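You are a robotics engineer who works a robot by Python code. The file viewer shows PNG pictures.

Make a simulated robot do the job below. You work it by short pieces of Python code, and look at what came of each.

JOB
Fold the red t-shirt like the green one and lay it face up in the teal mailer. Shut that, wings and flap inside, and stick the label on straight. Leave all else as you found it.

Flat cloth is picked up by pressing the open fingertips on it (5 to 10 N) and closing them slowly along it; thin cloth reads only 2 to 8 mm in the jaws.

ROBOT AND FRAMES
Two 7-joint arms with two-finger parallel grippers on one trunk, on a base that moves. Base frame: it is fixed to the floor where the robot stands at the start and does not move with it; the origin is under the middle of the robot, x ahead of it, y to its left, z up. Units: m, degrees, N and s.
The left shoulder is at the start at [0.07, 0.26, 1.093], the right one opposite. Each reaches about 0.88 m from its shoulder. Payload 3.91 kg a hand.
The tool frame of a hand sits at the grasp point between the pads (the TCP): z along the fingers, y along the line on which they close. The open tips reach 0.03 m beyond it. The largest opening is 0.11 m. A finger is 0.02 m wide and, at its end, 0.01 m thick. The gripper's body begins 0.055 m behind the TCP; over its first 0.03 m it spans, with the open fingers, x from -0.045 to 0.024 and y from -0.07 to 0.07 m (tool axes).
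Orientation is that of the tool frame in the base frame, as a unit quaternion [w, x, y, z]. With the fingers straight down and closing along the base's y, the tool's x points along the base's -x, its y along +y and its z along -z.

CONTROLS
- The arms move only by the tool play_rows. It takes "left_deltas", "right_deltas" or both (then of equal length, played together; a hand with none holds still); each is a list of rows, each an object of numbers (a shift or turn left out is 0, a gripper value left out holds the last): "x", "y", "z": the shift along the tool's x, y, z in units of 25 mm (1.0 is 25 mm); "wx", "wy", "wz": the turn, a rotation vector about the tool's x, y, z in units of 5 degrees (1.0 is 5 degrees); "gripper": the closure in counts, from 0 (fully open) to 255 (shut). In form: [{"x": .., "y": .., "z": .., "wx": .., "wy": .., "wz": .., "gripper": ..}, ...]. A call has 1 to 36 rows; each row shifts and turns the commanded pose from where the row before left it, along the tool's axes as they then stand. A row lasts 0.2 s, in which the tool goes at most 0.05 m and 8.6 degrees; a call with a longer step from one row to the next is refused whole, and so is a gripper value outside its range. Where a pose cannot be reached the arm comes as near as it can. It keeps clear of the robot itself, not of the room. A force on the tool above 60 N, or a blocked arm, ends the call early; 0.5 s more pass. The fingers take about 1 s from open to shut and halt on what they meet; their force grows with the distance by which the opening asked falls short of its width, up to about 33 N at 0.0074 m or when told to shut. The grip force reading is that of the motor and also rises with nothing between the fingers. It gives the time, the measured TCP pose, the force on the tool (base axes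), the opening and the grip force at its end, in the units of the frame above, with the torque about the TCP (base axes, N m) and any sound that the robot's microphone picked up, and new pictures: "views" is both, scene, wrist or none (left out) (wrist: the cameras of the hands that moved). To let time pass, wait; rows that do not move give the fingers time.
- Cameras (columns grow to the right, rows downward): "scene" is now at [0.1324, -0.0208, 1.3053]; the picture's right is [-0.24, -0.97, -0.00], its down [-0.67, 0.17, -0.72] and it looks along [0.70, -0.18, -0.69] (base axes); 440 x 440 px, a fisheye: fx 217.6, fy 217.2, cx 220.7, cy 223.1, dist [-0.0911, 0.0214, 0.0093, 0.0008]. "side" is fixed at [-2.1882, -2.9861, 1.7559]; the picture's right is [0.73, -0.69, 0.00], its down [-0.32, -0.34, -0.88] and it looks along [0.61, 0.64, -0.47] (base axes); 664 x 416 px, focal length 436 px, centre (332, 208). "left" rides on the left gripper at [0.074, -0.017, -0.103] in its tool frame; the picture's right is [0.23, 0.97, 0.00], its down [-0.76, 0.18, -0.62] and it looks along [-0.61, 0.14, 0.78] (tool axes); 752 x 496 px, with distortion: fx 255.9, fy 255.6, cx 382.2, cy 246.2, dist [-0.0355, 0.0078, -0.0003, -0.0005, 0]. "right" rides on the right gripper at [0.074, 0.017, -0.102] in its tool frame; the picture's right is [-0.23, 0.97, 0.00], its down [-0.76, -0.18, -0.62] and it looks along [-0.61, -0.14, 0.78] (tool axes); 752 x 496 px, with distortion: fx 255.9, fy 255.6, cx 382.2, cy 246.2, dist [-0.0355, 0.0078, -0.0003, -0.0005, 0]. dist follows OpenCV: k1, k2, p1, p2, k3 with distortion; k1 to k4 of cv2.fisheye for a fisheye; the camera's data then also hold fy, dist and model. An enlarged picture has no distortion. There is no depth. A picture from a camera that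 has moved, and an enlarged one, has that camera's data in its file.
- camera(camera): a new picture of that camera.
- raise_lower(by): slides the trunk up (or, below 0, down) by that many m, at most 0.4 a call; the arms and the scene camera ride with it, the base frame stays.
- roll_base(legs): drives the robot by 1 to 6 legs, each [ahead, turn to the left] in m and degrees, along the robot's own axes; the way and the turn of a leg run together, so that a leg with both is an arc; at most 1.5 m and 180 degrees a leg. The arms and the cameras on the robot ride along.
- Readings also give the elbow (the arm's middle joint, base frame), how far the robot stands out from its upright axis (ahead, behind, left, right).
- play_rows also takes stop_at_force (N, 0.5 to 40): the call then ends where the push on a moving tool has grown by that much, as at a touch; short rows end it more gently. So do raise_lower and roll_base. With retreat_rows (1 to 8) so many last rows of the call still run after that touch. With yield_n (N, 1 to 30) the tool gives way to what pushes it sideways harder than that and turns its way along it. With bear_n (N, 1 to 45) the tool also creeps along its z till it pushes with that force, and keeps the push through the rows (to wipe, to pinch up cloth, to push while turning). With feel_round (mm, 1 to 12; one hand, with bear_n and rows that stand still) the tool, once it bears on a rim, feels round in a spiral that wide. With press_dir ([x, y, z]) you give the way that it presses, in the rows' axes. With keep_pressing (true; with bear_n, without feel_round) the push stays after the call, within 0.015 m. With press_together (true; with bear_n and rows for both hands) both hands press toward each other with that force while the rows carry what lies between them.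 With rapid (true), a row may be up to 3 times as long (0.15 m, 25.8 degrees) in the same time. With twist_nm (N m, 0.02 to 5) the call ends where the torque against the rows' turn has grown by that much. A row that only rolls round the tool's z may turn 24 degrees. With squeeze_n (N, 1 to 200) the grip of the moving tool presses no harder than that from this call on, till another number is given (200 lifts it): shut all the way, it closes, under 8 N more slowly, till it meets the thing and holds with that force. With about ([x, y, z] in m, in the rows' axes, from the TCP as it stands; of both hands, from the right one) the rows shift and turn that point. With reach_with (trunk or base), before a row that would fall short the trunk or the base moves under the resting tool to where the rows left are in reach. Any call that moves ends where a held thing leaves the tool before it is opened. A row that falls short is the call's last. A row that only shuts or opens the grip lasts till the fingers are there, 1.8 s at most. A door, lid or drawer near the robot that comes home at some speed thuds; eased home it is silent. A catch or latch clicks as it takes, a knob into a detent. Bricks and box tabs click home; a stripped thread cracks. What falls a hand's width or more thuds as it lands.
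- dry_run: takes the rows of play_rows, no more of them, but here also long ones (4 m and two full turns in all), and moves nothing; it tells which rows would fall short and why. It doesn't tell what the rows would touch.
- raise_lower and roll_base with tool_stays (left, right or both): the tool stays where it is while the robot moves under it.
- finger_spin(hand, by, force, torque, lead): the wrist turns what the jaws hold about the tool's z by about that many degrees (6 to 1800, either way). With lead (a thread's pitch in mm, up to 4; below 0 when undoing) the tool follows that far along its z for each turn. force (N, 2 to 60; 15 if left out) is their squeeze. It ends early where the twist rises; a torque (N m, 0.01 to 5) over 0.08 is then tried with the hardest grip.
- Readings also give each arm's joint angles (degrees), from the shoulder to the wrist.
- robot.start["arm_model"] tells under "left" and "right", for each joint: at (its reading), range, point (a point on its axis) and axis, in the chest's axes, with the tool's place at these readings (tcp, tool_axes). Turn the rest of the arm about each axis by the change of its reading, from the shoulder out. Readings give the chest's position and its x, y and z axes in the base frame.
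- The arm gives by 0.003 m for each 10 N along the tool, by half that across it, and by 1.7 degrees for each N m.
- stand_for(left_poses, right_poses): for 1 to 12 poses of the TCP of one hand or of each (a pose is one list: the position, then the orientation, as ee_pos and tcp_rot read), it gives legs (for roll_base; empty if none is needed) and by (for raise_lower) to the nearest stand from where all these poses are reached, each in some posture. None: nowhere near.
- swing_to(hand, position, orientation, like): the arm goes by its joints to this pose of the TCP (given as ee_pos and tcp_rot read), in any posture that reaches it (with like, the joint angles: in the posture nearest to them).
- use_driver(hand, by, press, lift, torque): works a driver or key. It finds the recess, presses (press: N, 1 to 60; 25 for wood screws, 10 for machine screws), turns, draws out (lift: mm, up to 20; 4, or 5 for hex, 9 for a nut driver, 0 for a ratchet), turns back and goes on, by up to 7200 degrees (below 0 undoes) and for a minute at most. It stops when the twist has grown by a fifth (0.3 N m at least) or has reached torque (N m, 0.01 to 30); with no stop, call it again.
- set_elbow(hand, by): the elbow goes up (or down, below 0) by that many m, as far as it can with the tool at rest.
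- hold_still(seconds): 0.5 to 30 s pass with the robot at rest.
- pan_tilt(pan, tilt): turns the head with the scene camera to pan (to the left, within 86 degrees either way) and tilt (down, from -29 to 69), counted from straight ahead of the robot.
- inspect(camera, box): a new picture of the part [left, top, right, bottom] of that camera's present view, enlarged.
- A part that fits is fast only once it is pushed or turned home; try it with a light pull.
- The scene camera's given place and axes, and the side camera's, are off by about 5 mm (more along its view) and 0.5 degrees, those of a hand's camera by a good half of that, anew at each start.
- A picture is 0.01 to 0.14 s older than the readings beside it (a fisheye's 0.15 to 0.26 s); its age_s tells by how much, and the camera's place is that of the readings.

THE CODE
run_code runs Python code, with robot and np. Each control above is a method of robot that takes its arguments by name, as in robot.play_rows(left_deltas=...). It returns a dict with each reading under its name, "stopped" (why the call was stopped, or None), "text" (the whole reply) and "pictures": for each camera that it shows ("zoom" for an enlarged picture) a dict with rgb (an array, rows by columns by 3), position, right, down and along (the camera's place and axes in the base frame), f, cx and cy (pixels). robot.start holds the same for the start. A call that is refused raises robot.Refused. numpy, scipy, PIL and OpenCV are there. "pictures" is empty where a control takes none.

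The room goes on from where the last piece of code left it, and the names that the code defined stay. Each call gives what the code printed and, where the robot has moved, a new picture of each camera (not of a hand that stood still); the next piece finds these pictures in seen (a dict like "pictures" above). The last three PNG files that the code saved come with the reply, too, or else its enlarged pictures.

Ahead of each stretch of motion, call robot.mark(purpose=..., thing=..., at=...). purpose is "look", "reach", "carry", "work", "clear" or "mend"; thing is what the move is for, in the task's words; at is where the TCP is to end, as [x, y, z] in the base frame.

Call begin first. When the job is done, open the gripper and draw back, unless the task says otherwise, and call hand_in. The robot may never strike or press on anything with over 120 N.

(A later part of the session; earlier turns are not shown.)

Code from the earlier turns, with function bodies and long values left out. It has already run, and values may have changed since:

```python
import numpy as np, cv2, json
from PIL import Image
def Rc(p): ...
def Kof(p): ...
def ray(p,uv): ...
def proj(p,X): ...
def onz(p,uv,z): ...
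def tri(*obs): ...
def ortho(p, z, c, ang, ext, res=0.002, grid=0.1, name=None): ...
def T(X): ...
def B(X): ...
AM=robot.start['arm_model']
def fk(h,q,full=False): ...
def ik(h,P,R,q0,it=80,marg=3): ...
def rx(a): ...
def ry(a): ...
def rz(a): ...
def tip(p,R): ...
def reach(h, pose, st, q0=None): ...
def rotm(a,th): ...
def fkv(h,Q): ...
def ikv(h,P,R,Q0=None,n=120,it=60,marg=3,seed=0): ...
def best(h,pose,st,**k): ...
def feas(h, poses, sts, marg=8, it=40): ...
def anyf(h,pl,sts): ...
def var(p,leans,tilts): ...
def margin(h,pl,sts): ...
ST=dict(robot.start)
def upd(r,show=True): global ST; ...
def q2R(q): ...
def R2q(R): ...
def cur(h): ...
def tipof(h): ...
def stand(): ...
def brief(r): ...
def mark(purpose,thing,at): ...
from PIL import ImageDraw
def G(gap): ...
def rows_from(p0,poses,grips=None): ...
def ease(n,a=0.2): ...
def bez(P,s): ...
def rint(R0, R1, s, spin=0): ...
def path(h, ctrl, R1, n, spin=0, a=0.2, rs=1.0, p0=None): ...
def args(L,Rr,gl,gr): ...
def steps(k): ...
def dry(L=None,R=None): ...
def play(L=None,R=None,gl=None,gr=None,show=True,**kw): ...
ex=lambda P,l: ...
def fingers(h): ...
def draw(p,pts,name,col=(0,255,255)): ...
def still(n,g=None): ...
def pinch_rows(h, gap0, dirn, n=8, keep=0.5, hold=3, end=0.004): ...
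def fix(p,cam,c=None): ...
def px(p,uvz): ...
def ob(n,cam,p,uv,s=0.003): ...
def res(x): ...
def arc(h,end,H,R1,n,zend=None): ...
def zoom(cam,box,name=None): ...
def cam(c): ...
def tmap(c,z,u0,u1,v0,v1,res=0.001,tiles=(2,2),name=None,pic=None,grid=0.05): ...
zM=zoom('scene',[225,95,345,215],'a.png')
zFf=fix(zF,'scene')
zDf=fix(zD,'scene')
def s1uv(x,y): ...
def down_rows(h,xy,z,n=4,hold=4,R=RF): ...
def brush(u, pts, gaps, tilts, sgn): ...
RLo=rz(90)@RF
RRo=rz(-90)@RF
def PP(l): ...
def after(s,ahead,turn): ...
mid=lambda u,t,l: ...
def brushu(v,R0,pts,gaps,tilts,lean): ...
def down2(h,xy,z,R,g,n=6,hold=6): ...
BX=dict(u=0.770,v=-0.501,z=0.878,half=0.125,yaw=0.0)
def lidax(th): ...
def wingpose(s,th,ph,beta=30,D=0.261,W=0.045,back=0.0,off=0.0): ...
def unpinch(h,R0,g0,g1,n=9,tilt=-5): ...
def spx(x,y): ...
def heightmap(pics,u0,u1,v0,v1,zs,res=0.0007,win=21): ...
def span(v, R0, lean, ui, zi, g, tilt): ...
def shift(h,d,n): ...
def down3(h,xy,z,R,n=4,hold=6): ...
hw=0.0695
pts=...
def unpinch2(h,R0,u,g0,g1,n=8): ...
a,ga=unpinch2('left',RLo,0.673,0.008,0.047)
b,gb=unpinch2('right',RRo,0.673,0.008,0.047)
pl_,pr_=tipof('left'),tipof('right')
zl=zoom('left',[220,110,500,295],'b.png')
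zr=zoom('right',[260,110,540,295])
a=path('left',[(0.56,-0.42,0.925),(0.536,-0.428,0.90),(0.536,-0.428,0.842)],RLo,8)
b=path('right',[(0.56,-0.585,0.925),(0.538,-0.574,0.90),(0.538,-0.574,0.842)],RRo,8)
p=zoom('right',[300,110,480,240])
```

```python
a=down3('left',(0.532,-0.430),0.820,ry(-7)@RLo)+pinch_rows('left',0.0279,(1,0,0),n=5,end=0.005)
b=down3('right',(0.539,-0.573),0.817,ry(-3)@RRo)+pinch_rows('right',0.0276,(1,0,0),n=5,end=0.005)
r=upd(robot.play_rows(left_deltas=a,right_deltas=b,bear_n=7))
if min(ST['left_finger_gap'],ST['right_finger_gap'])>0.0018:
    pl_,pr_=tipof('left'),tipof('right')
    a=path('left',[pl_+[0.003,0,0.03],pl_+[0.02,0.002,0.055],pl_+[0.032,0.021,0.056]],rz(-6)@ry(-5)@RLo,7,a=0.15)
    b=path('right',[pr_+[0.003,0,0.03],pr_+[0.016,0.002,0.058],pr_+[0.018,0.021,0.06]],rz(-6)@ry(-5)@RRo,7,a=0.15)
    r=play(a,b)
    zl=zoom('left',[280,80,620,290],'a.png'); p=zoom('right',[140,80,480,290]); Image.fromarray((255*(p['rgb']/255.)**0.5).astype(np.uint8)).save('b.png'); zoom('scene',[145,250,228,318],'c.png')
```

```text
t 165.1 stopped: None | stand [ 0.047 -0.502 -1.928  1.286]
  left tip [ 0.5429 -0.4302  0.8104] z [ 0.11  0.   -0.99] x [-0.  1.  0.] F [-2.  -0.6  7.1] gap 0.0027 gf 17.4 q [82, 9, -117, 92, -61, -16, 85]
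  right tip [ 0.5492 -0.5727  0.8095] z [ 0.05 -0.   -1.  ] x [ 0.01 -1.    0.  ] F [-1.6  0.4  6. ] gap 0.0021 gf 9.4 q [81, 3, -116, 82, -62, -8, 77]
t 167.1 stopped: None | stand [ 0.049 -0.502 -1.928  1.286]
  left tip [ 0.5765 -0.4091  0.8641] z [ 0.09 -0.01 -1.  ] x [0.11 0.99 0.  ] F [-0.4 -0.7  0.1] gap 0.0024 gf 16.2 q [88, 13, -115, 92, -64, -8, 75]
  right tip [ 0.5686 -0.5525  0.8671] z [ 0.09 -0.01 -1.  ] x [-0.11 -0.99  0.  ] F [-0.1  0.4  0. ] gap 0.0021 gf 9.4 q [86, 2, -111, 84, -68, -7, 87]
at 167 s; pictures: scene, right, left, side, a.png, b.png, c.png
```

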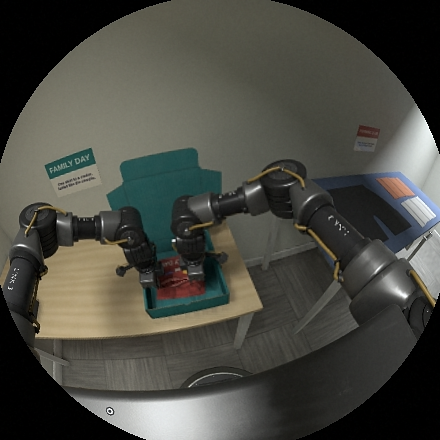

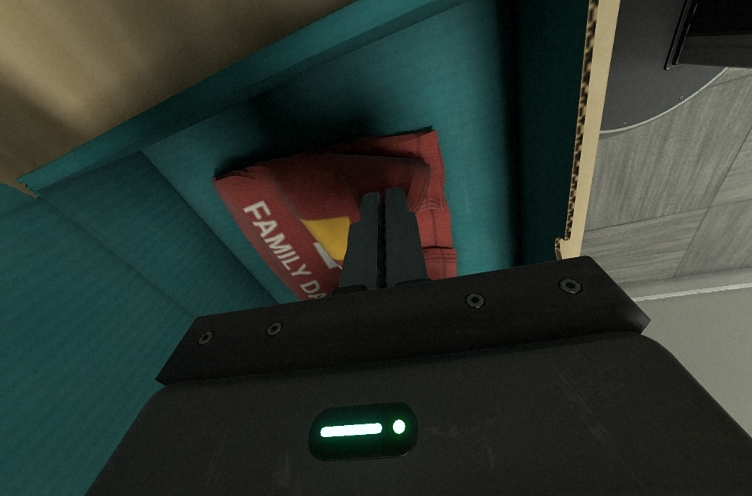

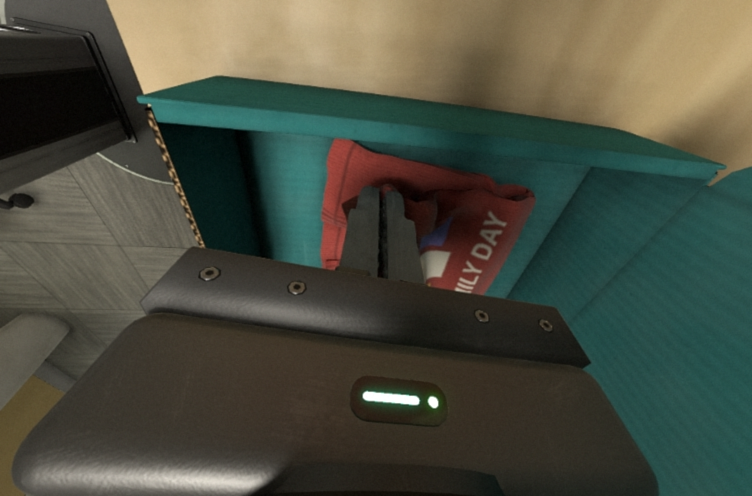

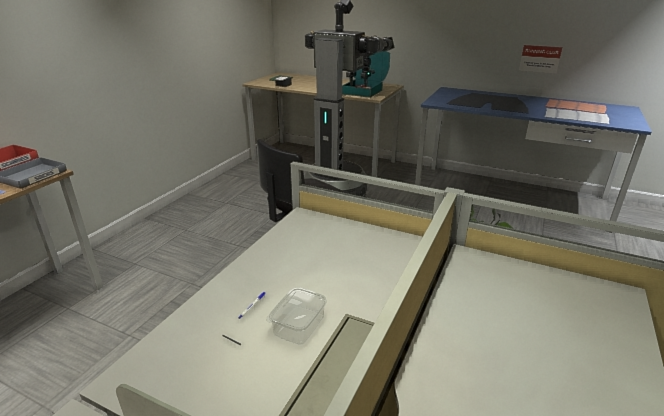

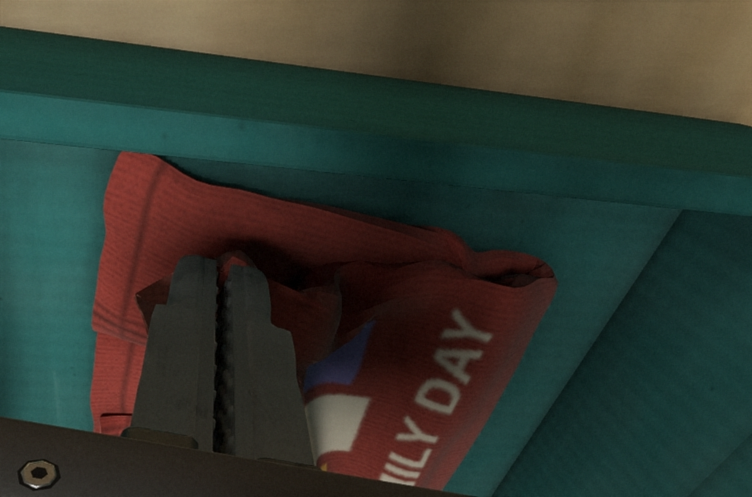

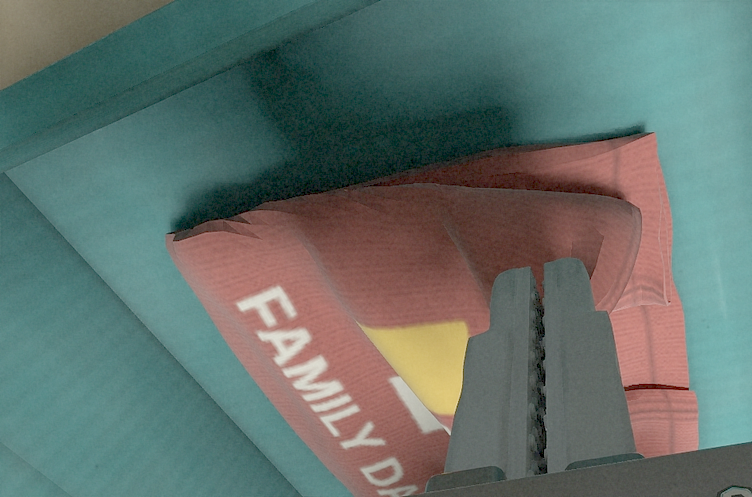

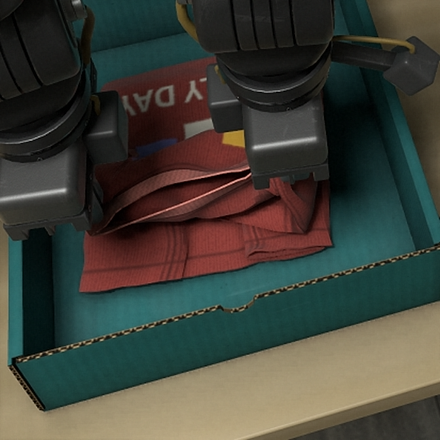

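```python
zs_=zoom('scene',[145,250,228,318]); zr=p
print('L',T(tri((zl,(120,151)),(zs_,(80,292)))[0]),'R',T(tri((zr,(654,132)),(zs_,(334,247)))[0]))
print(T(onz(zs_,[(80,292),(334,247),(183,279),(245,262),(86,240),(331,200)],0.81)))
print('fold',T(onz(zl,[(556,280)],0.822)),T(onz(zr,[(167,236)],0.822)))
print('lower sides',T(onz(zl,[(200,178),(300,205),(440,229)],0.81)),T(onz(zr,[(520,146),(400,177)],0.81)))
print('upper R corner',T(tri((zr,(641,211)),(zs_,(312,232)))[0]))
```

```text
L [ 0.5467 -0.3891  0.8113] R [ 0.5295 -0.5695  0.8126]
[[ 0.5473 -0.3888  0.81  ]
 [ 0.5303 -0.5704  0.81  ]
 [ 0.5366 -0.4605  0.81  ]
 [ 0.537  -0.5055  0.81  ]
 [ 0.5867 -0.3951  0.81  ]
 [ 0.568  -0.5768  0.81  ]]
fold [[ 0.715 -0.418  0.822]] [[ 0.7051 -0.5909  0.822 ]]
lower sides [[ 0.5739 -0.3959  0.81  ]
 [ 0.6108 -0.4021  0.81  ]
 [ 0.6668 -0.4064  0.81  ]] [[ 0.5725 -0.5774  0.81  ]
 [ 0.6164 -0.5807  0.81  ]]
upper R corner [ 0.5371 -0.5546  0.8311]
at 167 s; pictures: 346_zoom.png
```

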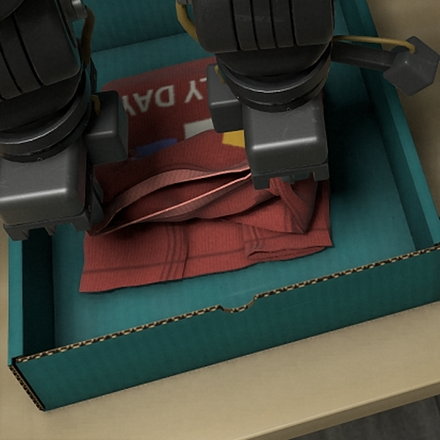

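```python
def setdown(v,R,us,zs,g1=0.03):
    P=[tip((u,v,z),R) for u,z in zip(us,zs)]; gs=[None]*len(P); u=us[-1]; d=rz(-6)@np.array([-1.,0,0])
    for g in np.linspace(0.003,g1,6)[1:]:
        P.append(tip(np.array([u,v,zs[-1]])+d*(g-0.003)/2,R)); gs.append(G(g))
    P.append(P[-1]); gs.append(G(g1)); return P,gs
a,ga=setdown(-0.4095,rz(-6)@ry(-6)@RLo,[0.572,0.565,0.560,0.557,0.557,0.557,0.557],[0.864,0.859,0.848,0.836,0.825,0.818,0.8145])
b,gb=setdown(-0.5525,rz(-6)@ry(-6)@RRo,[0.563,0.556,0.550,0.548,0.548,0.549,0.549],[0.867,0.862,0.850,0.837,0.826,0.818,0.8135])
r=play(a,b,gl=ga,gr=gb)
mark('clear','red t-shirt',(0.56,-0.37,0.97))
pl_,pr_=tipof('left'),tipof('right')
a=path('left',[pl_+[0,0,0.06],pl_+[0.0,0.0,0.10],(0.57,-0.365,0.94)],RLo,8); b=path('right',[pr_+[0,0,0.06],pr_+[0.0,0.0,0.10],(0.57,-0.635,0.94)],RRo,8)
r=play(a,b)
m=tmap('scene',0.82,0.46,0.8,-0.67,-0.33,res=0.0005,name='a.png',tiles=(2,2),grid=0.02)
zl=zoom('left',[280,130,560,295],'b.png'); zr=zoom('right',[220,130,500,295]); Image.fromarray((255*(zr['rgb']/255.)**0.6).astype(np.uint8)).save('c.png')
```

```text
t 169.9 stopped: None | stand [ 0.049 -0.502 -1.928  1.283]
  left tip [ 0.544  -0.4076  0.8146] z [ 0.1  -0.01 -0.99] x [ 0.1   0.99 -0.  ] F [ 0.  -0.5  0.3] gap 0.0306 gf 0.1 q [83, 13, -118, 96, -60, -15, 78]
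  right tip [ 0.5352 -0.5505  0.8134] z [ 0.11 -0.01 -0.99] x [-0.1  -0.99  0.  ] F [0.  0.3 0.1] gap 0.0306 gf 0.2 q [81, 1, -114, 87, -65, -14, 90]
t 172.0 stopped: None | stand [ 0.049 -0.501 -1.928  1.284]
  left tip [ 0.5695 -0.365   0.9395] z [-0. -0. -1.] x [ 0.  1. -0.] F [ 0.  -0.4 -0.1] gap 0.0306 gf 0.1 q [97, 20, -112, 99, -70, 3, 81]
  right tip [ 0.5718 -0.6352  0.9393] z [-0.01  0.01 -1.  ] x [ 0.   -1.   -0.01] F [-0.5  0.3 -0.3] gap 0.0306 gf 0.1 q [98, 14, -114, 94, -68, 6, 78]
at 172 s; pictures: scene, right, left, side, a.png, b.png, c.png
```

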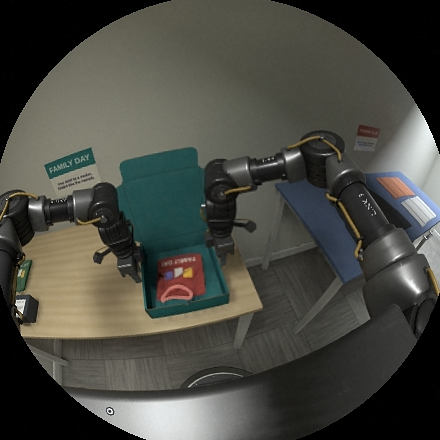

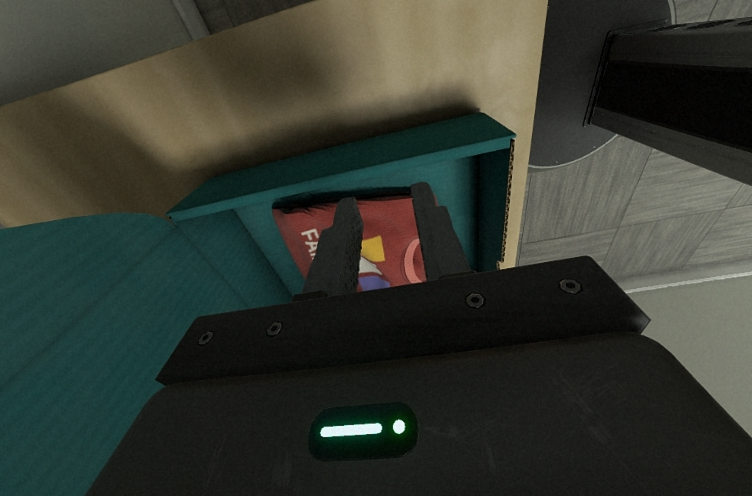

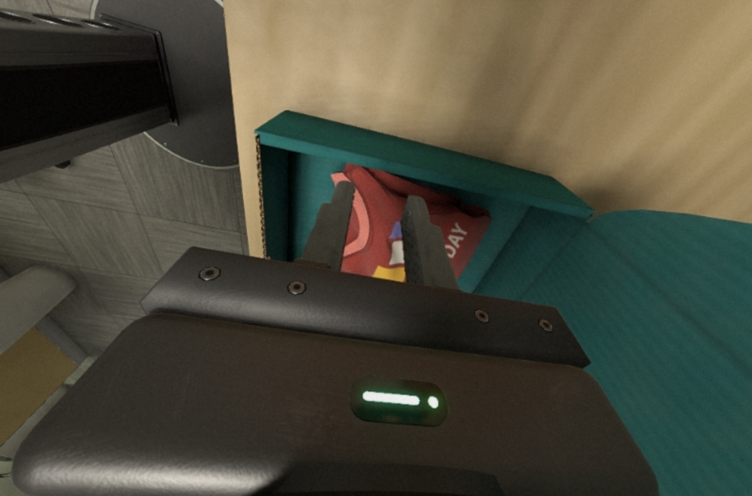

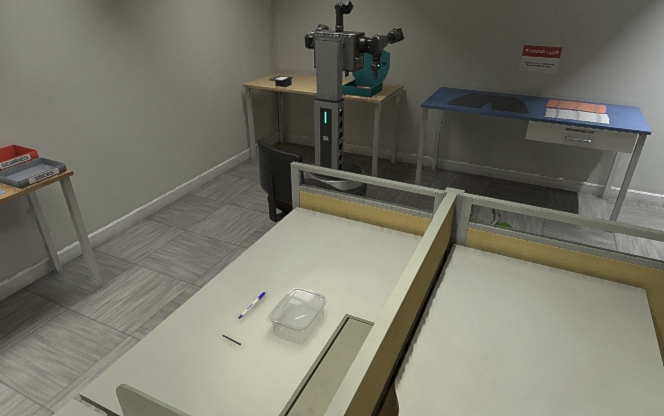

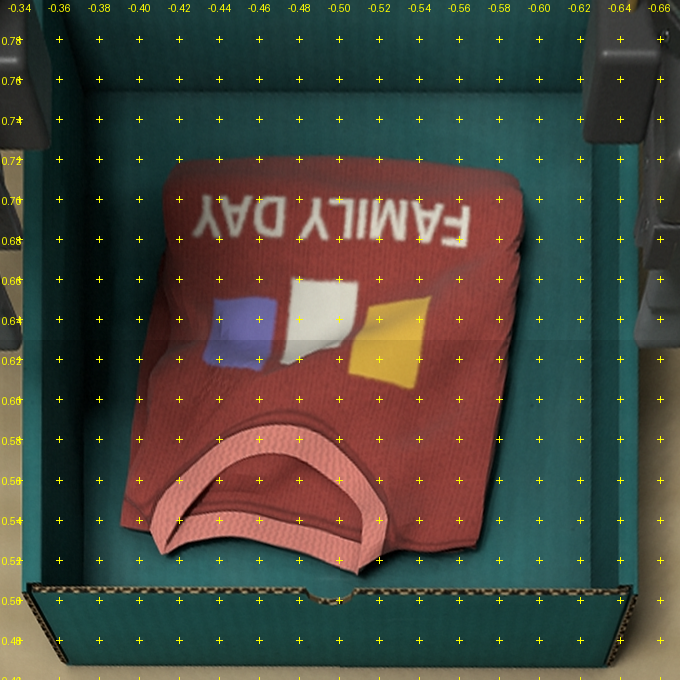

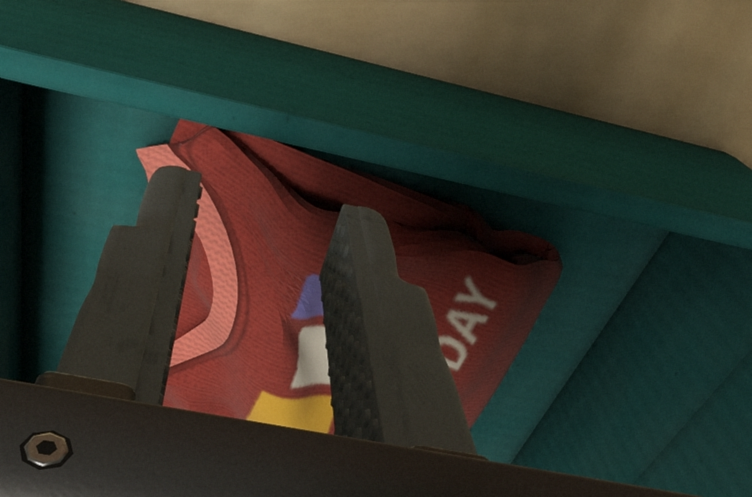

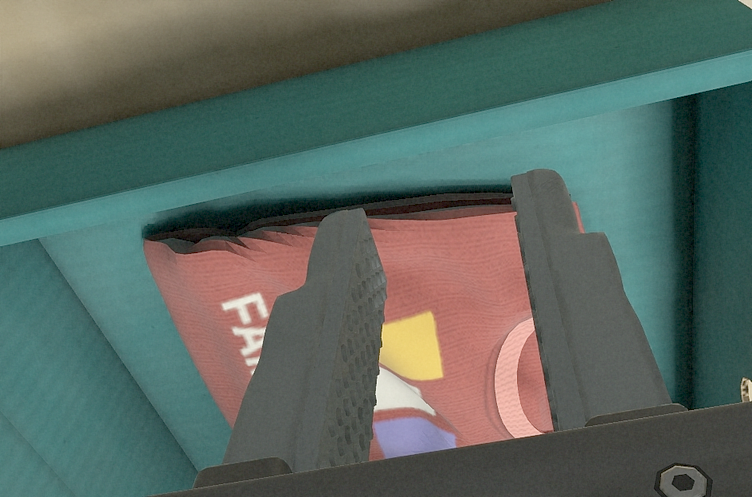

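```python
sc=cam('scene')
for n,(x,y),ob_ in (('blue near-left',(203,362),(zl,(305,273))),('blue near-right',(262,370),(zl,(292,318))),('white near-left',(281,365),(zl,(298,332))),('white near-left',(281,365),(zr,(436,413))),('yellow near-left',(349,373),(zr,(444,378))),('yellow near-right',(414,388),(zr,(432,312))),('blue nl',(203,362),(zr,(457,452)))):
    X,e=tri(ob_,(sc,spx(x,y))); print(n,T(X),e)
zs_=zoom('scene',[150,245,216,308],'a.png')
Z,Q=heightmap([zs_,zoom('left',[320,160,500,295]),zoom('right',[260,180,440,300])],0.52,0.73,-0.6,-0.385,np.arange(0.803,0.86,0.0015))
for i in range(14,Z.shape[0],16):
    print('%.3f'%(0.73-i*0.0007),' '.join(('%3d'%round((Z[i,j]-0.803)*1000) if Q[i,j]>0.6 else '  .') for j in range(14,Z.shape[1],18)))
def outline(m,res):
    g=m.astype(int); k=((g[...,0]>g[...,1]*1.3+6)).astype(np.uint8); k=cv2.morphologyEx(k,cv2.MORPH_OPEN,np.ones((3,3))); cs,_=cv2.findContours(k,cv2.RETR_EXTERNAL,cv2.CHAIN_APPROX_NONE); c=max(cs,key=cv2.contourArea); r=cv2.minAreaRect(c); return np.array(r[1])*res,r[2],cv2.contourArea(c)/np.prod(r[1])
print(outline(m,0.0005))
```

```text
blue near-left [ 0.6023 -0.4349  0.8444] [0.0005, 0.0005]
blue near-right [ 0.6036 -0.463   0.8376] [0.0001, 0.0001]
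white near-left [ 0.6085 -0.4721  0.8344] [0.0005, 0.0005]
white near-left [ 0.6103 -0.4717  0.8304] [0.0002, 0.0002]
yellow near-left [ 0.5986 -0.5054  0.8429] [0.0001, 0.0001]
yellow near-right [ 0.5969 -0.537   0.8341] [0.0001, 0.0001]
blue nl [ 0.6095 -0.4344  0.8279] [0.0037, 0.0037]
0.720   .   .   .   .   .   .   9   9  10  10   .   .   .   .   .   .   .
0.709   .   .   .  22  22  24  24  24  24  24   .   .   .  18  16   .   .
0.698   .   .   .   .  33  33  33   .  37   .   .   .  30  31   .   .   .
0.687   .   .   .  34  34  34  34   .   .   .   .   .  34  33  33   .   .
0.675   .   .   .  28  30  33   .   .   .   .   .   .   .  31  30   .   .
0.664   .   .   .   .   .   .   .   .   .   .   .   .   .   .  30   .   .
0.653   .   .   .   .   .   .   .   .   .   .   .   .   .   .   .   .   .
0.642   .   .   .   .   .   .   .   .   .   .   .   .  22   .   .   .   .
0.631   .   .   .   .   .  22  21  22   .  55  30  24  24   .  18   .   .
0.619   .   .   .   .   .  27  22   .   .   .   .  25  25   .  21   .   .
0.608   .   .   .   .   .   .   .  30  37  39  33   .   .   .   .   .   .
0.597   .   .   .   .  36   .   .   .   .  39  34   .   .   .  28   .   .
0.586   .   .   .   .   .  30  31  31   .   .   .   .   .   .   .   .   .
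0.575   .   .   .  25  28  30  31  30   .  21   .   .   .   .   .   .   .
0.563   .   .  21  24   .  27  25   .   .  19   .   .   .   .  31   .   .
0.552   .   .   .   .   .   .   .   .   .   .   .   .   .   .   .   .   .
0.541   .   .   .   .   .   .   .   .   .   .   .   .   .   .   .   .   .
0.530   .   .   .   .   .   .   .   .   .   .  31   .   .   .   .   .   .
(array([0.1824, 0.2102]), 7.206057071685791, np.float64(0.9027422678311529))
at 172 s; pictures: a.png
```

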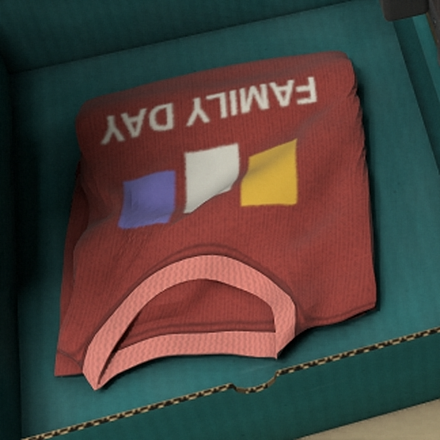

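```python
mark('mend','red t-shirt: smooth out the wave',(0.715,-0.432,0.842))
RA=ry(-22)@RLo
a=path('left',[(0.64,-0.42,0.94),(0.703,-0.437,0.90),(0.703,-0.437,0.824)],RA,11); b=path('right',[(0.55,-0.57,0.94),(0.545,-0.552,0.90),(0.545,-0.552,0.820)],RRo,11)
r=dry(a+[tip((0.724,-0.431,0.81),RA)],b+[b[-1]])
if 'every row' in r['text']:
    r=play(a,b,gl=G(0.004),gr=G(0.014),show=False)
    p0=cur('left'); P=[p0]*7+[(p0[0]+np.array([0.020,0.006,0])*s,p0[1]) for s in ease(6,0.2)]+[(p0[0]+np.array([0.020,0.006,0]),p0[1])]
    r=play(P,[cur('right')]*len(P),bear_n=5)
    pl_,pr_=tipof('left'),tipof('right')
    mark('clear','red t-shirt',(0.62,-0.33,1.0))
    a=path('left',[pl_+[-0.008,0,0.06],pl_+[-0.05,0.01,0.12],(0.62,-0.33,0.97)],RLo,9); b=path('right',[pr_+[0,0,0.07],pr_+[0.02,-0.02,0.13],(0.62,-0.67,0.97)],RRo,9)
    r=play(a,b,gl=G(0.03),gr=G(0.03))
    m=tmap('scene',0.82,0.46,0.8,-0.67,-0.33,res=0.0005,name='a.png',tiles=(2,2),grid=0.02); print(outline(m,0.0005))
    zl=zoom('left',[280,150,520,295],'b.png'); zr=zoom('right',[240,150,480,295]); Image.fromarray((255*(zr['rgb']/255.)**0.6).astype(np.uint8)).save('c.png')
```

```text
{'left_deltas': (np.float64(0.026), np.float64(2.3), 12), 'right_deltas': (np.float64(0.018), np.float64(0.1), 12)}
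every row is in reach
t 177.9 stopped: None | stand [ 0.048 -0.502 -1.928  1.283]
  left tip [ 0.7249 -0.4311  0.819 ] z [ 0.38  0.   -0.93] x [0. 1. 0.] F [-1.  -0.7  1.3] gap 0.003 gf 0.1 q [82, 3, -120, 61, -49, -13, 64]
  right tip [ 0.5445 -0.5526  0.8112] z [ 0. -0. -1.] x [ 0. -1.  0.] F [-0.3 -0.4  4.6] gap 0.0138 gf 0.0 q [82, 0, -117, 79, -62, -3, 79]
t 180.3 stopped: None | stand [ 0.049 -0.502 -1.928  1.283]
  left tip [ 0.6201 -0.3294  0.9695] z [ 0.  0. -1.] x [0. 1. 0.] F [-0.1 -0.3  0. ] gap 0.03 gf 0.0 q [102, 21, -116, 90, -69, 11, 70]
  right tip [ 0.6193 -0.6704  0.9687] z [ 0. -0. -1.] x [ 0. -1.  0.] F [-0.3  0.3  0.1] gap 0.0306 gf 0.0 q [100, 15, -114, 84, -70, 12, 67]
(array([0.182 , 0.2147]), 7.080096244812012, np.float64(0.9258111305595337))
at 180 s; pictures: scene, right, left, side, a.png, b.png, c.png
```

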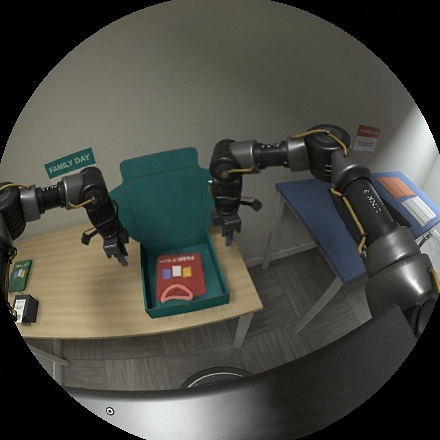

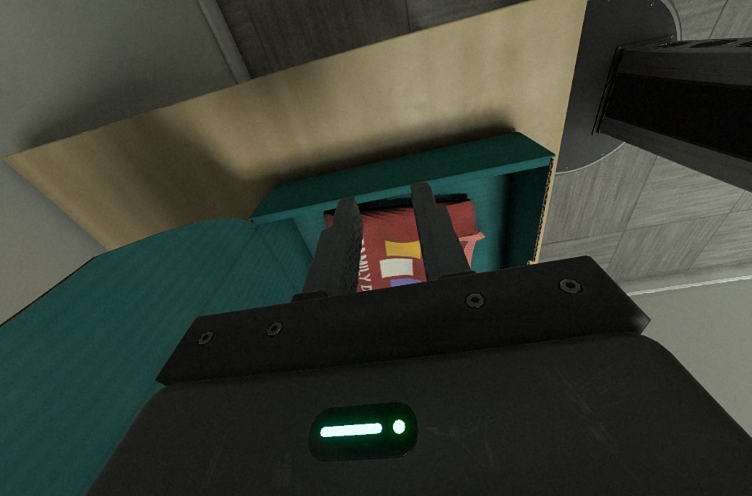

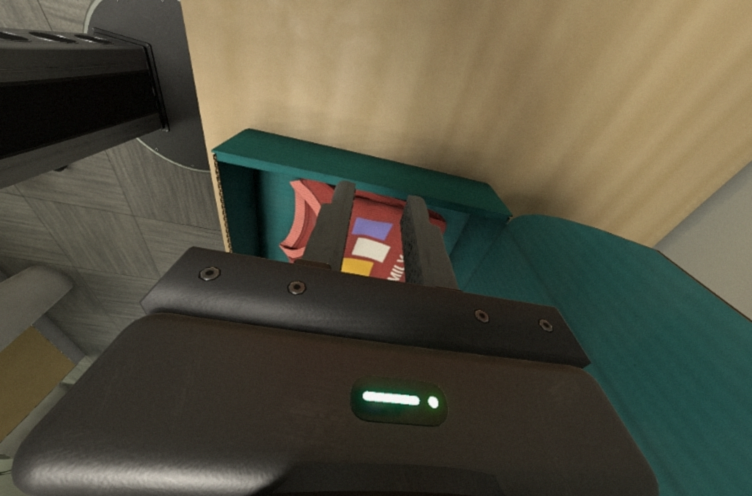

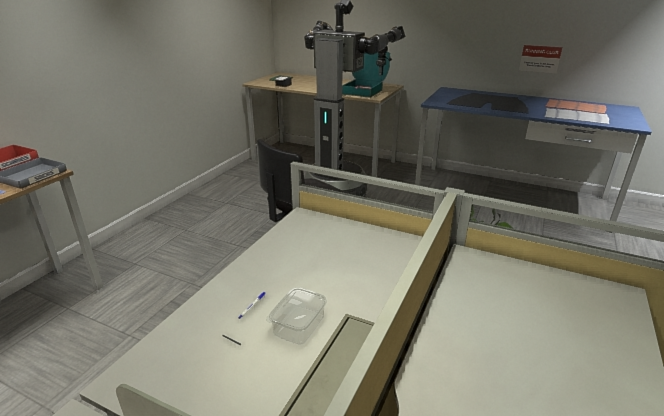

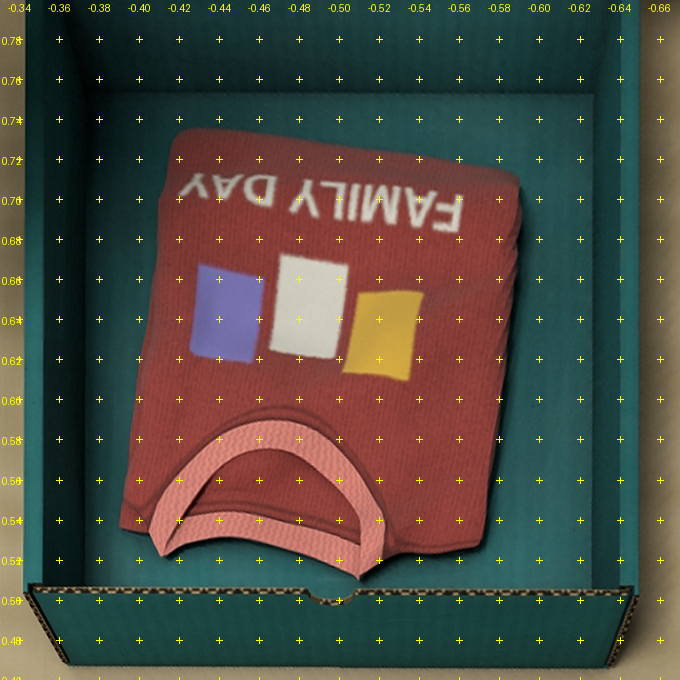

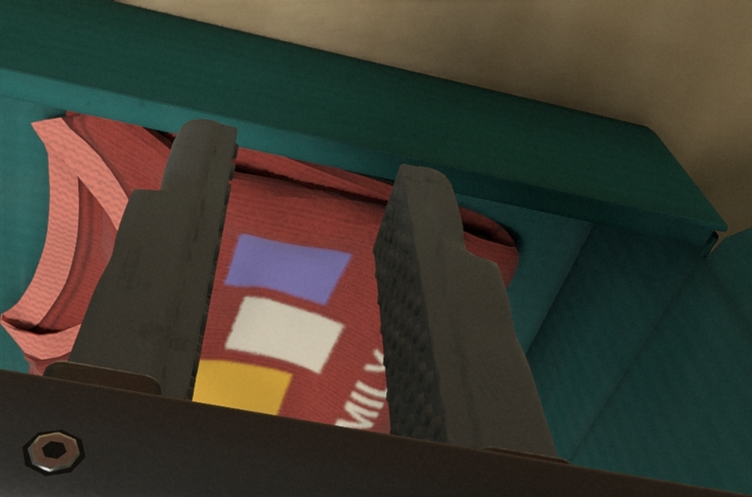

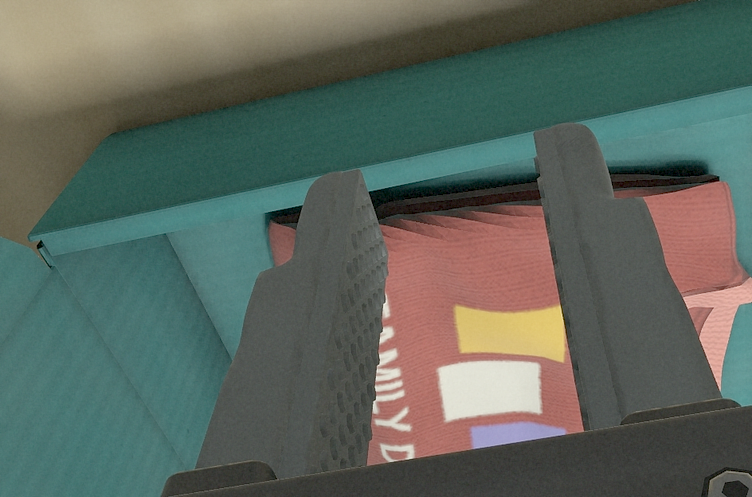

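```python
zL1=zoom('scene',[105,140,225,260],'a.png'); zL2=zoom('scene',[135,235,240,325],'b.png'); zL3=zoom('side',[335,30,400,103],'c.png')
S5={c:cam(c) for c in('left','right','scene')}
```

```text
at 180 s; pictures: a.png, b.png, c.png
```

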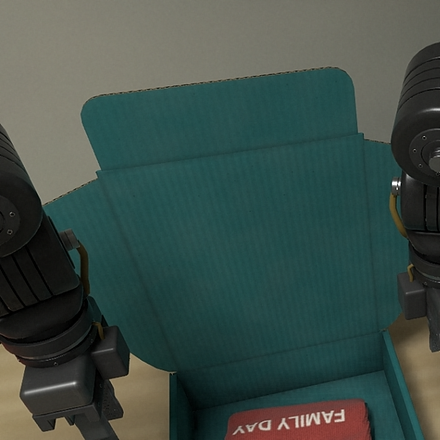

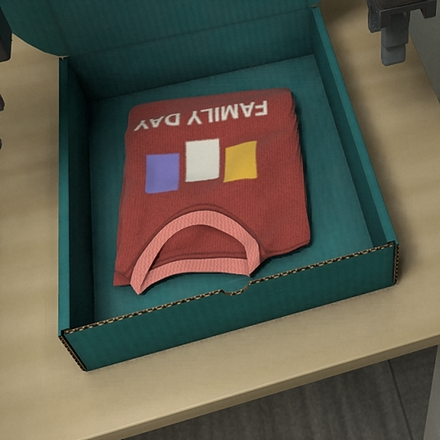

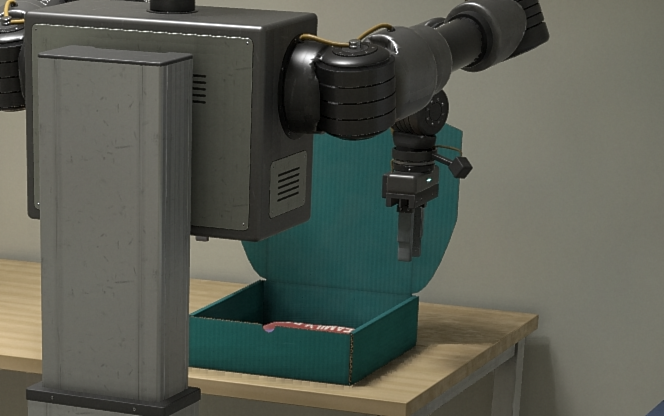

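```python
L5,R5=S5['left'],S5['right']
def tr(n,*o):
    X,e=tri(*o); print(n,T(X),e); return T(X)
tr('FL top',(zL2,(59,336)),(L5,(213,151)),(zDf,(186,299)))
tr('FR top',(zL2,(398,242)),(R5,(555,155)),(zDf,(379,206)))
tr('FL bot',(zL2,(84,371)),(L5,(249,128)))
tr('FR bot',(zL2,(396,286)),(R5,(516,131)))
tr('BL top',(zL2,(59,57)),(L5,(511,216)))
tr('BR top',(zL2,(318,6)),(R5,(250,218)))
tr('wing L tip',(zFf,(51,177)),(zM,(42,243)),(zL1,(43,204)))
tr('lid TL',(zFf,(87,153)),(zM,(84,203)),(zL1,(97,173)))
tr('lid TR',(zFf,(204,135)),(zM,(208,160)),(zL1,(363,133)))
def vmap(p,u,v0,v1,z0,z1,res=0.0007,name=None,grid=0.02):
    W=int((v1-v0)/res);H=int((z1-z0)/res); vv,zz=np.meshgrid(v1-(np.arange(W)+.5)*res,z1-(np.arange(H)+.5)*res)
    uv=np.nan_to_num(proj(p,B(np.dstack([np.full_like(vv,u),vv,zz]).reshape(-1,3))),nan=-1e4).astype(np.float32).reshape(H,W,2)
    im=cv2.remap(p['rgb'],uv[...,0],uv[...,1],cv2.INTER_CUBIC); im=(255*(im/255.)**0.7).astype(np.uint8); I=Image.fromarray(im); d=ImageDraw.Draw(I)
    for z in np.arange(np.ceil(z0/grid)*grid,z1,grid):
        y=(z1-z)/res; d.text((2,y-5),'%.2f'%z,fill=(255,255,0))
        for v in np.arange(np.ceil(v0/grid)*grid,v1,grid): x=(v1-v)/res; d.line([x-2,y,x+2,y],fill=(255,255,0)); d.line([x,y-2,x,y+2],fill=(255,255,0))
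    for v in np.arange(np.ceil(v0/(2*grid))*2*grid,v1,2*grid): d.text(((v1-v)/res-12,2),'%.2f'%v,fill=(255,255,0))
    I.save(name)
vmap(zFf,0.768,-0.74,-0.26,0.84,1.28,name='a.png'); vmap(zL1,0.768,-0.74,-0.26,0.84,1.28,name='b.png'); vmap(L5,0.768,-0.5,-0.26,0.84,1.2,res=0.0005,name='c.png')
```

```text
FL top [ 0.4746 -0.3605  0.882 ] [0.0016, 0.002, 0.0026]
FR top [ 0.4735 -0.6381  0.8817] [0.001, 0.0003, 0.001]
FL bot [ 0.4757 -0.359   0.8028] [0.0006, 0.0006]
FR bot [ 0.4736 -0.6377  0.8001] [0.0005, 0.0005]
BL top [ 0.768  -0.3602  0.8836] [0.0008, 0.0008]
BR top [ 0.7675 -0.6385  0.8814] [0.0, 0.0]
wing L tip [ 0.7771 -0.3105  1.1389] [0.0031, 0.0034, 0.0021]
lid TL [ 0.7681 -0.3727  1.1689] [0.0014, 0.0006, 0.001]
lid TR [ 0.7666 -0.6275  1.169 ] [0.0009, 0.0016, 0.0025]
at 180 s; pictures: a.png, b.png, c.png
```

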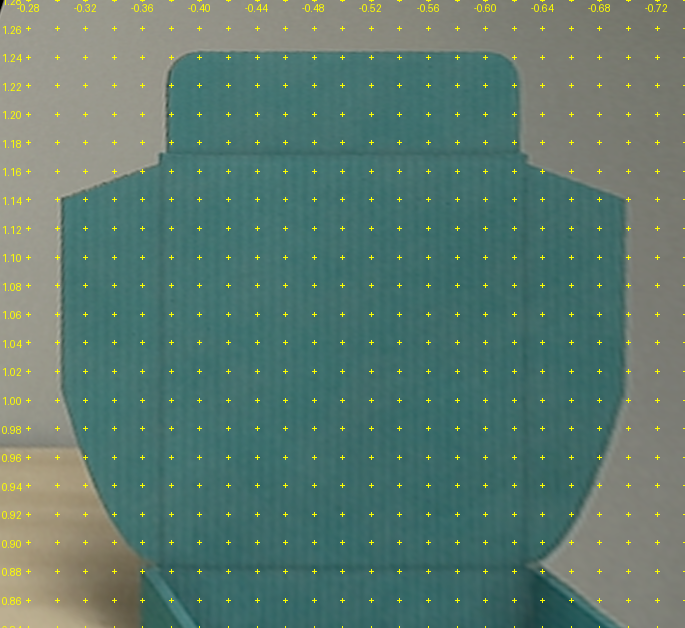

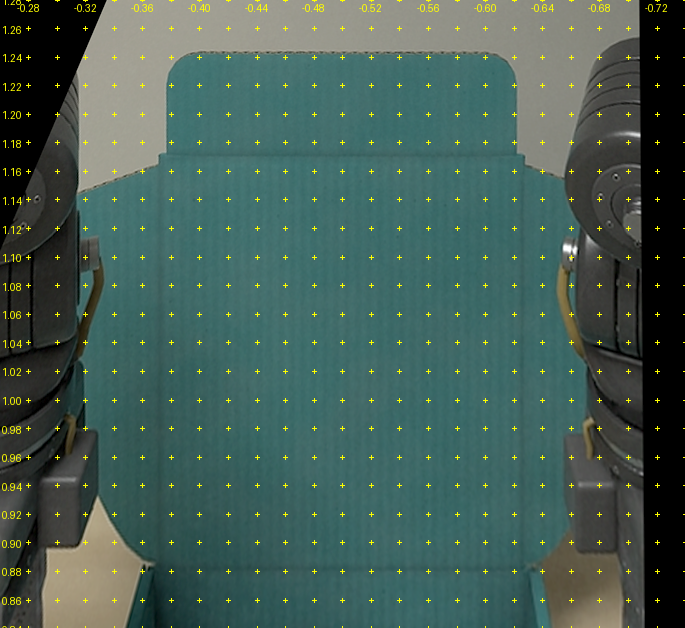

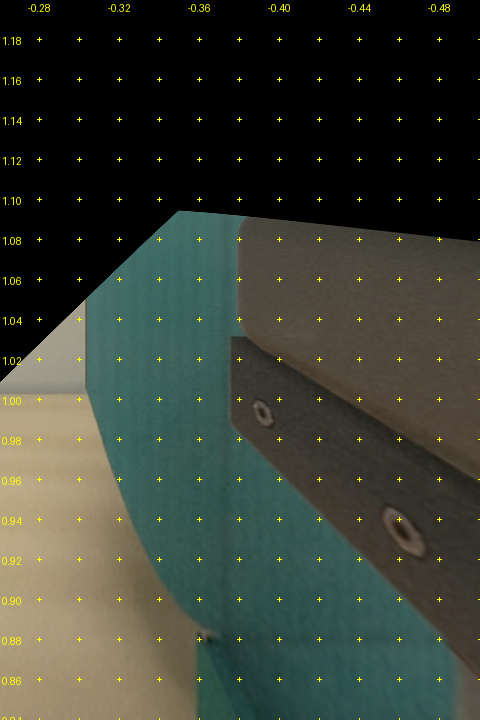

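```python
BX.update(u=0.7695,v=-0.4998,z=0.883,half=0.1268,yaw=-0.2)
def wp(s,th,ph,beta,back=0.0,off=0.0,D=0.222,W=0.036):
    # fingertips at (D,W) on the wing
    b=np.radians(beta); return wingpose(s,th,ph,beta,D=D+0.03*np.cos(b),W=W+0.03*np.sin(b),back=back,off=off)
def track(h,poses,st,q0,marg=2):
    # follow poses from q0, pushing away from the joint ends; returns worst error and margins
    rg=np.array(AM[h]['range']); mid=rg.mean(1); half=(rg[:,1]-rg[:,0])/2; q=np.array(q0,float); Rb=rz(st[2]); out=[]
    for p,R in poses:
        P=Rb.T@(p-np.array([st[0],st[1],st[3]])); Rr=Rb.T@R
        for k in range(4):
            _,_,pts,axs=fk(h,q,True); pp=fk(h,q)[0]; J=np.r_[np.cross(axs,pp-pts).T,0.3*axs.T]; nv=np.linalg.svd(J)[2][-1]
            g=-((q-mid)/half)**7/half; q=q+nv*np.clip(nv@g*600,-3,3)
            q,e,a=ik(h,P,Rr,q,it=15,marg=marg)
        out.append((e+0.005*a,np.minimum(q-rg[:,0],rg[:,1]-q).min(),q.copy()))
    return out
def wingpath(s,b1,thend=24):
    P=[wp(s,90,0,35,back=0.06),wp(s,90,0,35)]+[wp(s,90,f,35+(b1-35)*max(0,(f-30)/65)) for f in np.linspace(10,95,8)]
    return P+[wp(s,t,91,b1) for t in np.linspace(83,thend,10)]+[wp(s,thend,91,b1,back=0.05)]
for st in [(0.049,-0.502,-1.9,1.283),(0.049,-0.502,-1.9,1.36),(0.09,-0.502,0,1.283),(0.09,-0.502,0,1.36),(0.09,-0.502,0,1.42)]:
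    for b1 in(5,20):
        for h,s in(('right',-1),):
            o=track(h,wingpath(s,b1),st,[118,20,-125,58,-55,58,-128])
            print(st,b1,h,'err',[round(x[0]*1000) for x in o],'marg',[int(x[1]) for x in o],o[-2][2].round())
```

```text
(0.049, -0.502, -1.9, 1.283) 5 right err [0, 0, 0, 0, 0, 0, 0, 0, 0, 0, 0, 0, 0, 0, 0, 0, 0, 28, 80, 132, 159] marg [10, 16, 29, 27, 25, 20, 14, 9, 6, 5, 8, 12, 15, 16, 15, 11, 6, 2, 2, 2, 2] [ 101.  -21. -145.  117.  -82.  -53.   65.]
(0.049, -0.502, -1.9, 1.283) 20 right err [0, 0, 0, 0, 0, 0, 0, 0, 0, 0, 0, 0, 0, 0, 0, 1, 58, 111, 8, 43, 91] marg [10, 16, 29, 27, 26, 22, 18, 13, 10, 7, 12, 14, 14, 12, 7, 2, 2, 2, 2, 2, 2] [  81.    4. -145.  115.  -16. -113.  -19.]
(0.049, -0.502, -1.9, 1.36) 5 right err [0, 0, 0, 0, 0, 0, 0, 0, 0, 0, 0, 0, 0, 0, 0, 0, 0, 64, 108, 150, 177] marg [15, 18, 34, 33, 31, 24, 18, 12, 7, 4, 8, 12, 14, 15, 14, 10, 4, 2, 2, 2, 2] [  84.  -21. -145.   97.  -82.  -58.   54.]
(0.049, -0.502, -1.9, 1.36) 20 right err [0, 0, 0, 0, 0, 0, 0, 0, 0, 0, 0, 0, 0, 0, 0, 18, 65, 0, 0, 27, 75] marg [15, 18, 34, 33, 32, 28, 22, 17, 12, 8, 12, 13, 13, 10, 5, 2, 2, 4, 2, 2, 2] [  69.    2. -145.  101.  -28. -113.   -7.]
(0.09, -0.502, 0, 1.283) 5 right err [0, 0, 0, 0, 0, 0, 0, 0, 0, 0, 0, 0, 0, 0, 0, 0, 3, 59, 114, 166, 197] marg [24, 29, 32, 32, 29, 22, 16, 12, 9, 7, 13, 15, 16, 16, 13, 9, 2, 2, 2, 2, 2] [ 103.  -21. -145.  124.  -82.  -50.   71.]
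(0.09, -0.502, 0, 1.283) 20 right err [0, 0, 0, 0, 0, 0, 0, 0, 0, 0, 0, 0, 0, 0, 0, 35, 93, 150, 204, 256, 290] marg [24, 29, 32, 32, 30, 25, 20, 15, 11, 9, 13, 14, 13, 10, 6, 2, 2, 2, 2, 2, 2] [ 101.  -21. -145.  116.  -82.  -54.   65.]
(0.09, -0.502, 0, 1.36) 5 right err [0, 0, 0, 0, 0, 0, 0, 0, 0, 0, 0, 0, 0, 0, 0, 0, 41, 89, 139, 188, 213] marg [27, 30, 36, 36, 34, 26, 19, 13, 10, 8, 13, 15, 16, 15, 11, 6, 2, 2, 2, 2, 2] [  88.  -21. -145.  107.  -82.  -54.   61.]
(0.09, -0.502, 0, 1.36) 20 right err [0, 0, 0, 0, 0, 0, 0, 0, 0, 0, 0, 0, 0, 0, 4, 60, 112, 6, 41, 74, 121] marg [27, 30, 36, 36, 35, 30, 23, 17, 12, 10, 13, 13, 11, 7, 2, 2, 2, 2, 2, 2, 2] [  69.    4. -145.  105.  -25. -113.  -10.]
(0.09, -0.502, 0, 1.42) 5 right err [0, 0, 0, 0, 0, 0, 0, 0, 0, 0, 0, 0, 0, 0, 0, 0, 27, 66, 0, 0, 29] marg [28, 30, 38, 40, 38, 30, 22, 15, 10, 8, 12, 15, 15, 14, 11, 5, 2, 2, 5, 2, 2] [  55.   11. -126.  103.  -56. -113.    3.]
(0.09, -0.502, 0, 1.42) 20 right err [0, 0, 0, 0, 0, 0, 0, 0, 0, 0, 0, 0, 0, 0, 11, 60, 0, 0, 23, 51, 98] marg [28, 30, 38, 40, 39, 34, 27, 20, 14, 10, 13, 13, 11, 5, 2, 2, 6, 2, 2, 2, 2] [  59.    1. -145.   91.  -35. -113.    1.]
at 180 s; pictures: none, as the robot has not moved
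```

```python
for z in(1.283,1.35):
  st=(0.049,-0.502,-1.9,z)
  for b1,W in((5,0.036),(-5,0.05)):
    P1=[wp(-1,90,0,35,back=0.06,W=W),wp(-1,90,0,35,W=W)]+[wp(-1,90,f,35+(b1-35)*max(0,(f-30)/65),W=W) for f in np.linspace(10,95,8)]+[wp(-1,t,91,b1,W=W) for t in np.linspace(83,55,5)]
    o=track('right',P1,st,[118,20,-125,58,-55,58,-128]); print(z,b1,'first',[round(x[0]*1000) for x in o],[int(x[1]) for x in o])
    for ub in(0.049,-0.03,-0.08,-0.13,-0.18):
        q=o[-1][2]
        for u_ in np.linspace(0.049,ub,4): q=track('right',[P1[-1]],(u_,-0.502,-1.9,z),q)[0][2]
        ths=[55,50,45,40,35,30,25]; o2=track('right',[wp(-1,t,91,b1,W=W) for t in ths]+[wp(-1,25,91,b1,back=0.05,W=W)],(ub,-0.502,-1.9,z),q)
        print('   base',ub,[round(x[0]*1000) for x in o2],[int(x[1]) for x in o2],o2[-3][2].round())
```

```text
1.283 5 first [0, 0, 0, 0, 0, 0, 0, 0, 0, 0, 0, 0, 0, 0, 0] [10, 16, 29, 27, 25, 20, 14, 9, 6, 5, 8, 12, 15, 15, 14]
   base 0.049 [0, 0, 0, 0, 41, 80, 112, 150] [17, 14, 8, 2, 2, 2, 2, 2] [ 101.  -14. -145.  121.  -82.  -60.   63.]
   base -0.03 [0, 0, 0, 0, 0, 10, 37, 84] [23, 21, 18, 13, 4, 2, 2, 2] [  97.  -11. -145.  111.  -82.  -65.   56.]
   base -0.08 [0, 0, 0, 0, 0, 0, 0, 0] [27, 26, 26, 25, 25, 24, 18, 21] [  89.   11. -123.  104.  -55.  -74.   -2.]
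   base -0.13 [0, 0, 0, 0, 0, 0, 0, 0] [30, 30, 30, 29, 27, 21, 12, 21] [  90.   13. -125.   96.  -31.  -67.  -25.]
   base -0.18 [0, 0, 0, 0, 0, 0, 0, 0] [27, 31, 30, 29, 27, 22, 15, 18] [  88.   13. -124.   85.  -22.  -59.  -36.]
1.283 -5 first [0, 0, 0, 0, 0, 0, 0, 0, 0, 25, 0, 0, 0, 0, 0] [9, 15, 29, 27, 25, 18, 11, 6, 5, 2, 5, 11, 15, 17, 17]
   base 0.049 [0, 0, 0, 0, 0, 36, 74, 94] [19, 17, 14, 10, 4, 2, 2, 2] [ 104.  -21. -145.  126.  -82.  -51.   71.]
   base -0.03 [0, 0, 0, 0, 0, 0, 0, 51] [22, 22, 21, 19, 15, 9, 2, 2] [  95.    3. -129.  113.  -75.  -62.   29.]
   base -0.08 [0, 0, 0, 0, 0, 0, 0, 0] [25, 25, 26, 26, 26, 25, 23, 9] [  91.   12. -121.  104.  -57.  -61.   -2.]
   base -0.13 [0, 0, 0, 0, 0, 0, 0, 0] [27, 28, 30, 30, 29, 27, 22, 29] [  90.   14. -120.   94.  -43.  -56.  -20.]
   base -0.18 [0, 0, 0, 0, 0, 0, 0, 0] [23, 28, 31, 31, 30, 28, 24, 32] [  88.   13. -118.   83.  -35.  -48.  -31.]
1.35 5 first [0, 0, 0, 0, 0, 0, 0, 0, 0, 0, 0, 0, 0, 0, 0] [14, 18, 34, 32, 30, 24, 17, 11, 7, 4, 8, 12, 14, 15, 13]
   base 0.049 [0, 0, 0, 12, 47, 75, 0, 2] [16, 12, 5, 2, 2, 2, 5, 2] [  86.   -7. -145.  110.  -82.  -74.   53.]
   base -0.03 [0, 0, 0, 0, 0, 0, 0, 0] [24, 23, 22, 20, 18, 22, 16, 12] [  79.    9. -125.  104.  -61.  -84.    6.]
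   base -0.08 [0, 0, 0, 0, 0, 0, 0, 0] [29, 31, 30, 28, 22, 13, 3, 9] [  84.   10. -134.   98.  -24.  -75.  -23.]
   base -0.13 [0, 0, 0, 0, 0, 0, 0, 0] [32, 32, 31, 28, 23, 15, 5, 5] [  83.   11. -132.   88.  -12.  -67.  -37.]
   base -0.18 [0, 0, 0, 0, 0, 0, 0, 0] [27, 30, 31, 29, 25, 19, 12, 10] [  80.   11. -128.   77.   -8.  -58.  -45.]
1.35 -5 first [0, 0, 0, 0, 0, 0, 0, 0, 0, 8, 0, 0, 0, 0, 0] [13, 17, 34, 32, 30, 22, 14, 8, 4, 2, 12, 15, 18, 19, 18]
   base 0.049 [0, 0, 0, 0, 0, 31, 98, 111] [19, 17, 13, 8, 2, 2, 2, 2] [  89.  -11. -145.  114.  -82.  -65.   57.]
   base -0.03 [0, 0, 0, 0, 0, 0, 0, 0] [24, 24, 24, 23, 22, 23, 17, 18] [  82.   10. -124.  105.  -59.  -71.    2.]
   base -0.08 [0, 0, 0, 0, 0, 0, 0, 0] [27, 28, 30, 29, 27, 23, 14, 27] [  82.   13. -124.   97.  -37.  -65.  -21.]
   base -0.13 [0, 0, 0, 0, 0, 0, 0, 0] [29, 31, 31, 30, 28, 24, 17, 23] [  82.   13. -122.   88.  -28.  -58.  -32.]
   base -0.18 [0, 0, 0, 0, 0, 0, 0, 0] [22, 27, 30, 31, 29, 26, 21, 25] [  80.   12. -120.   76.  -24.  -49.  -40.]
at 180 s; pictures: none, as the robot has not moved
```

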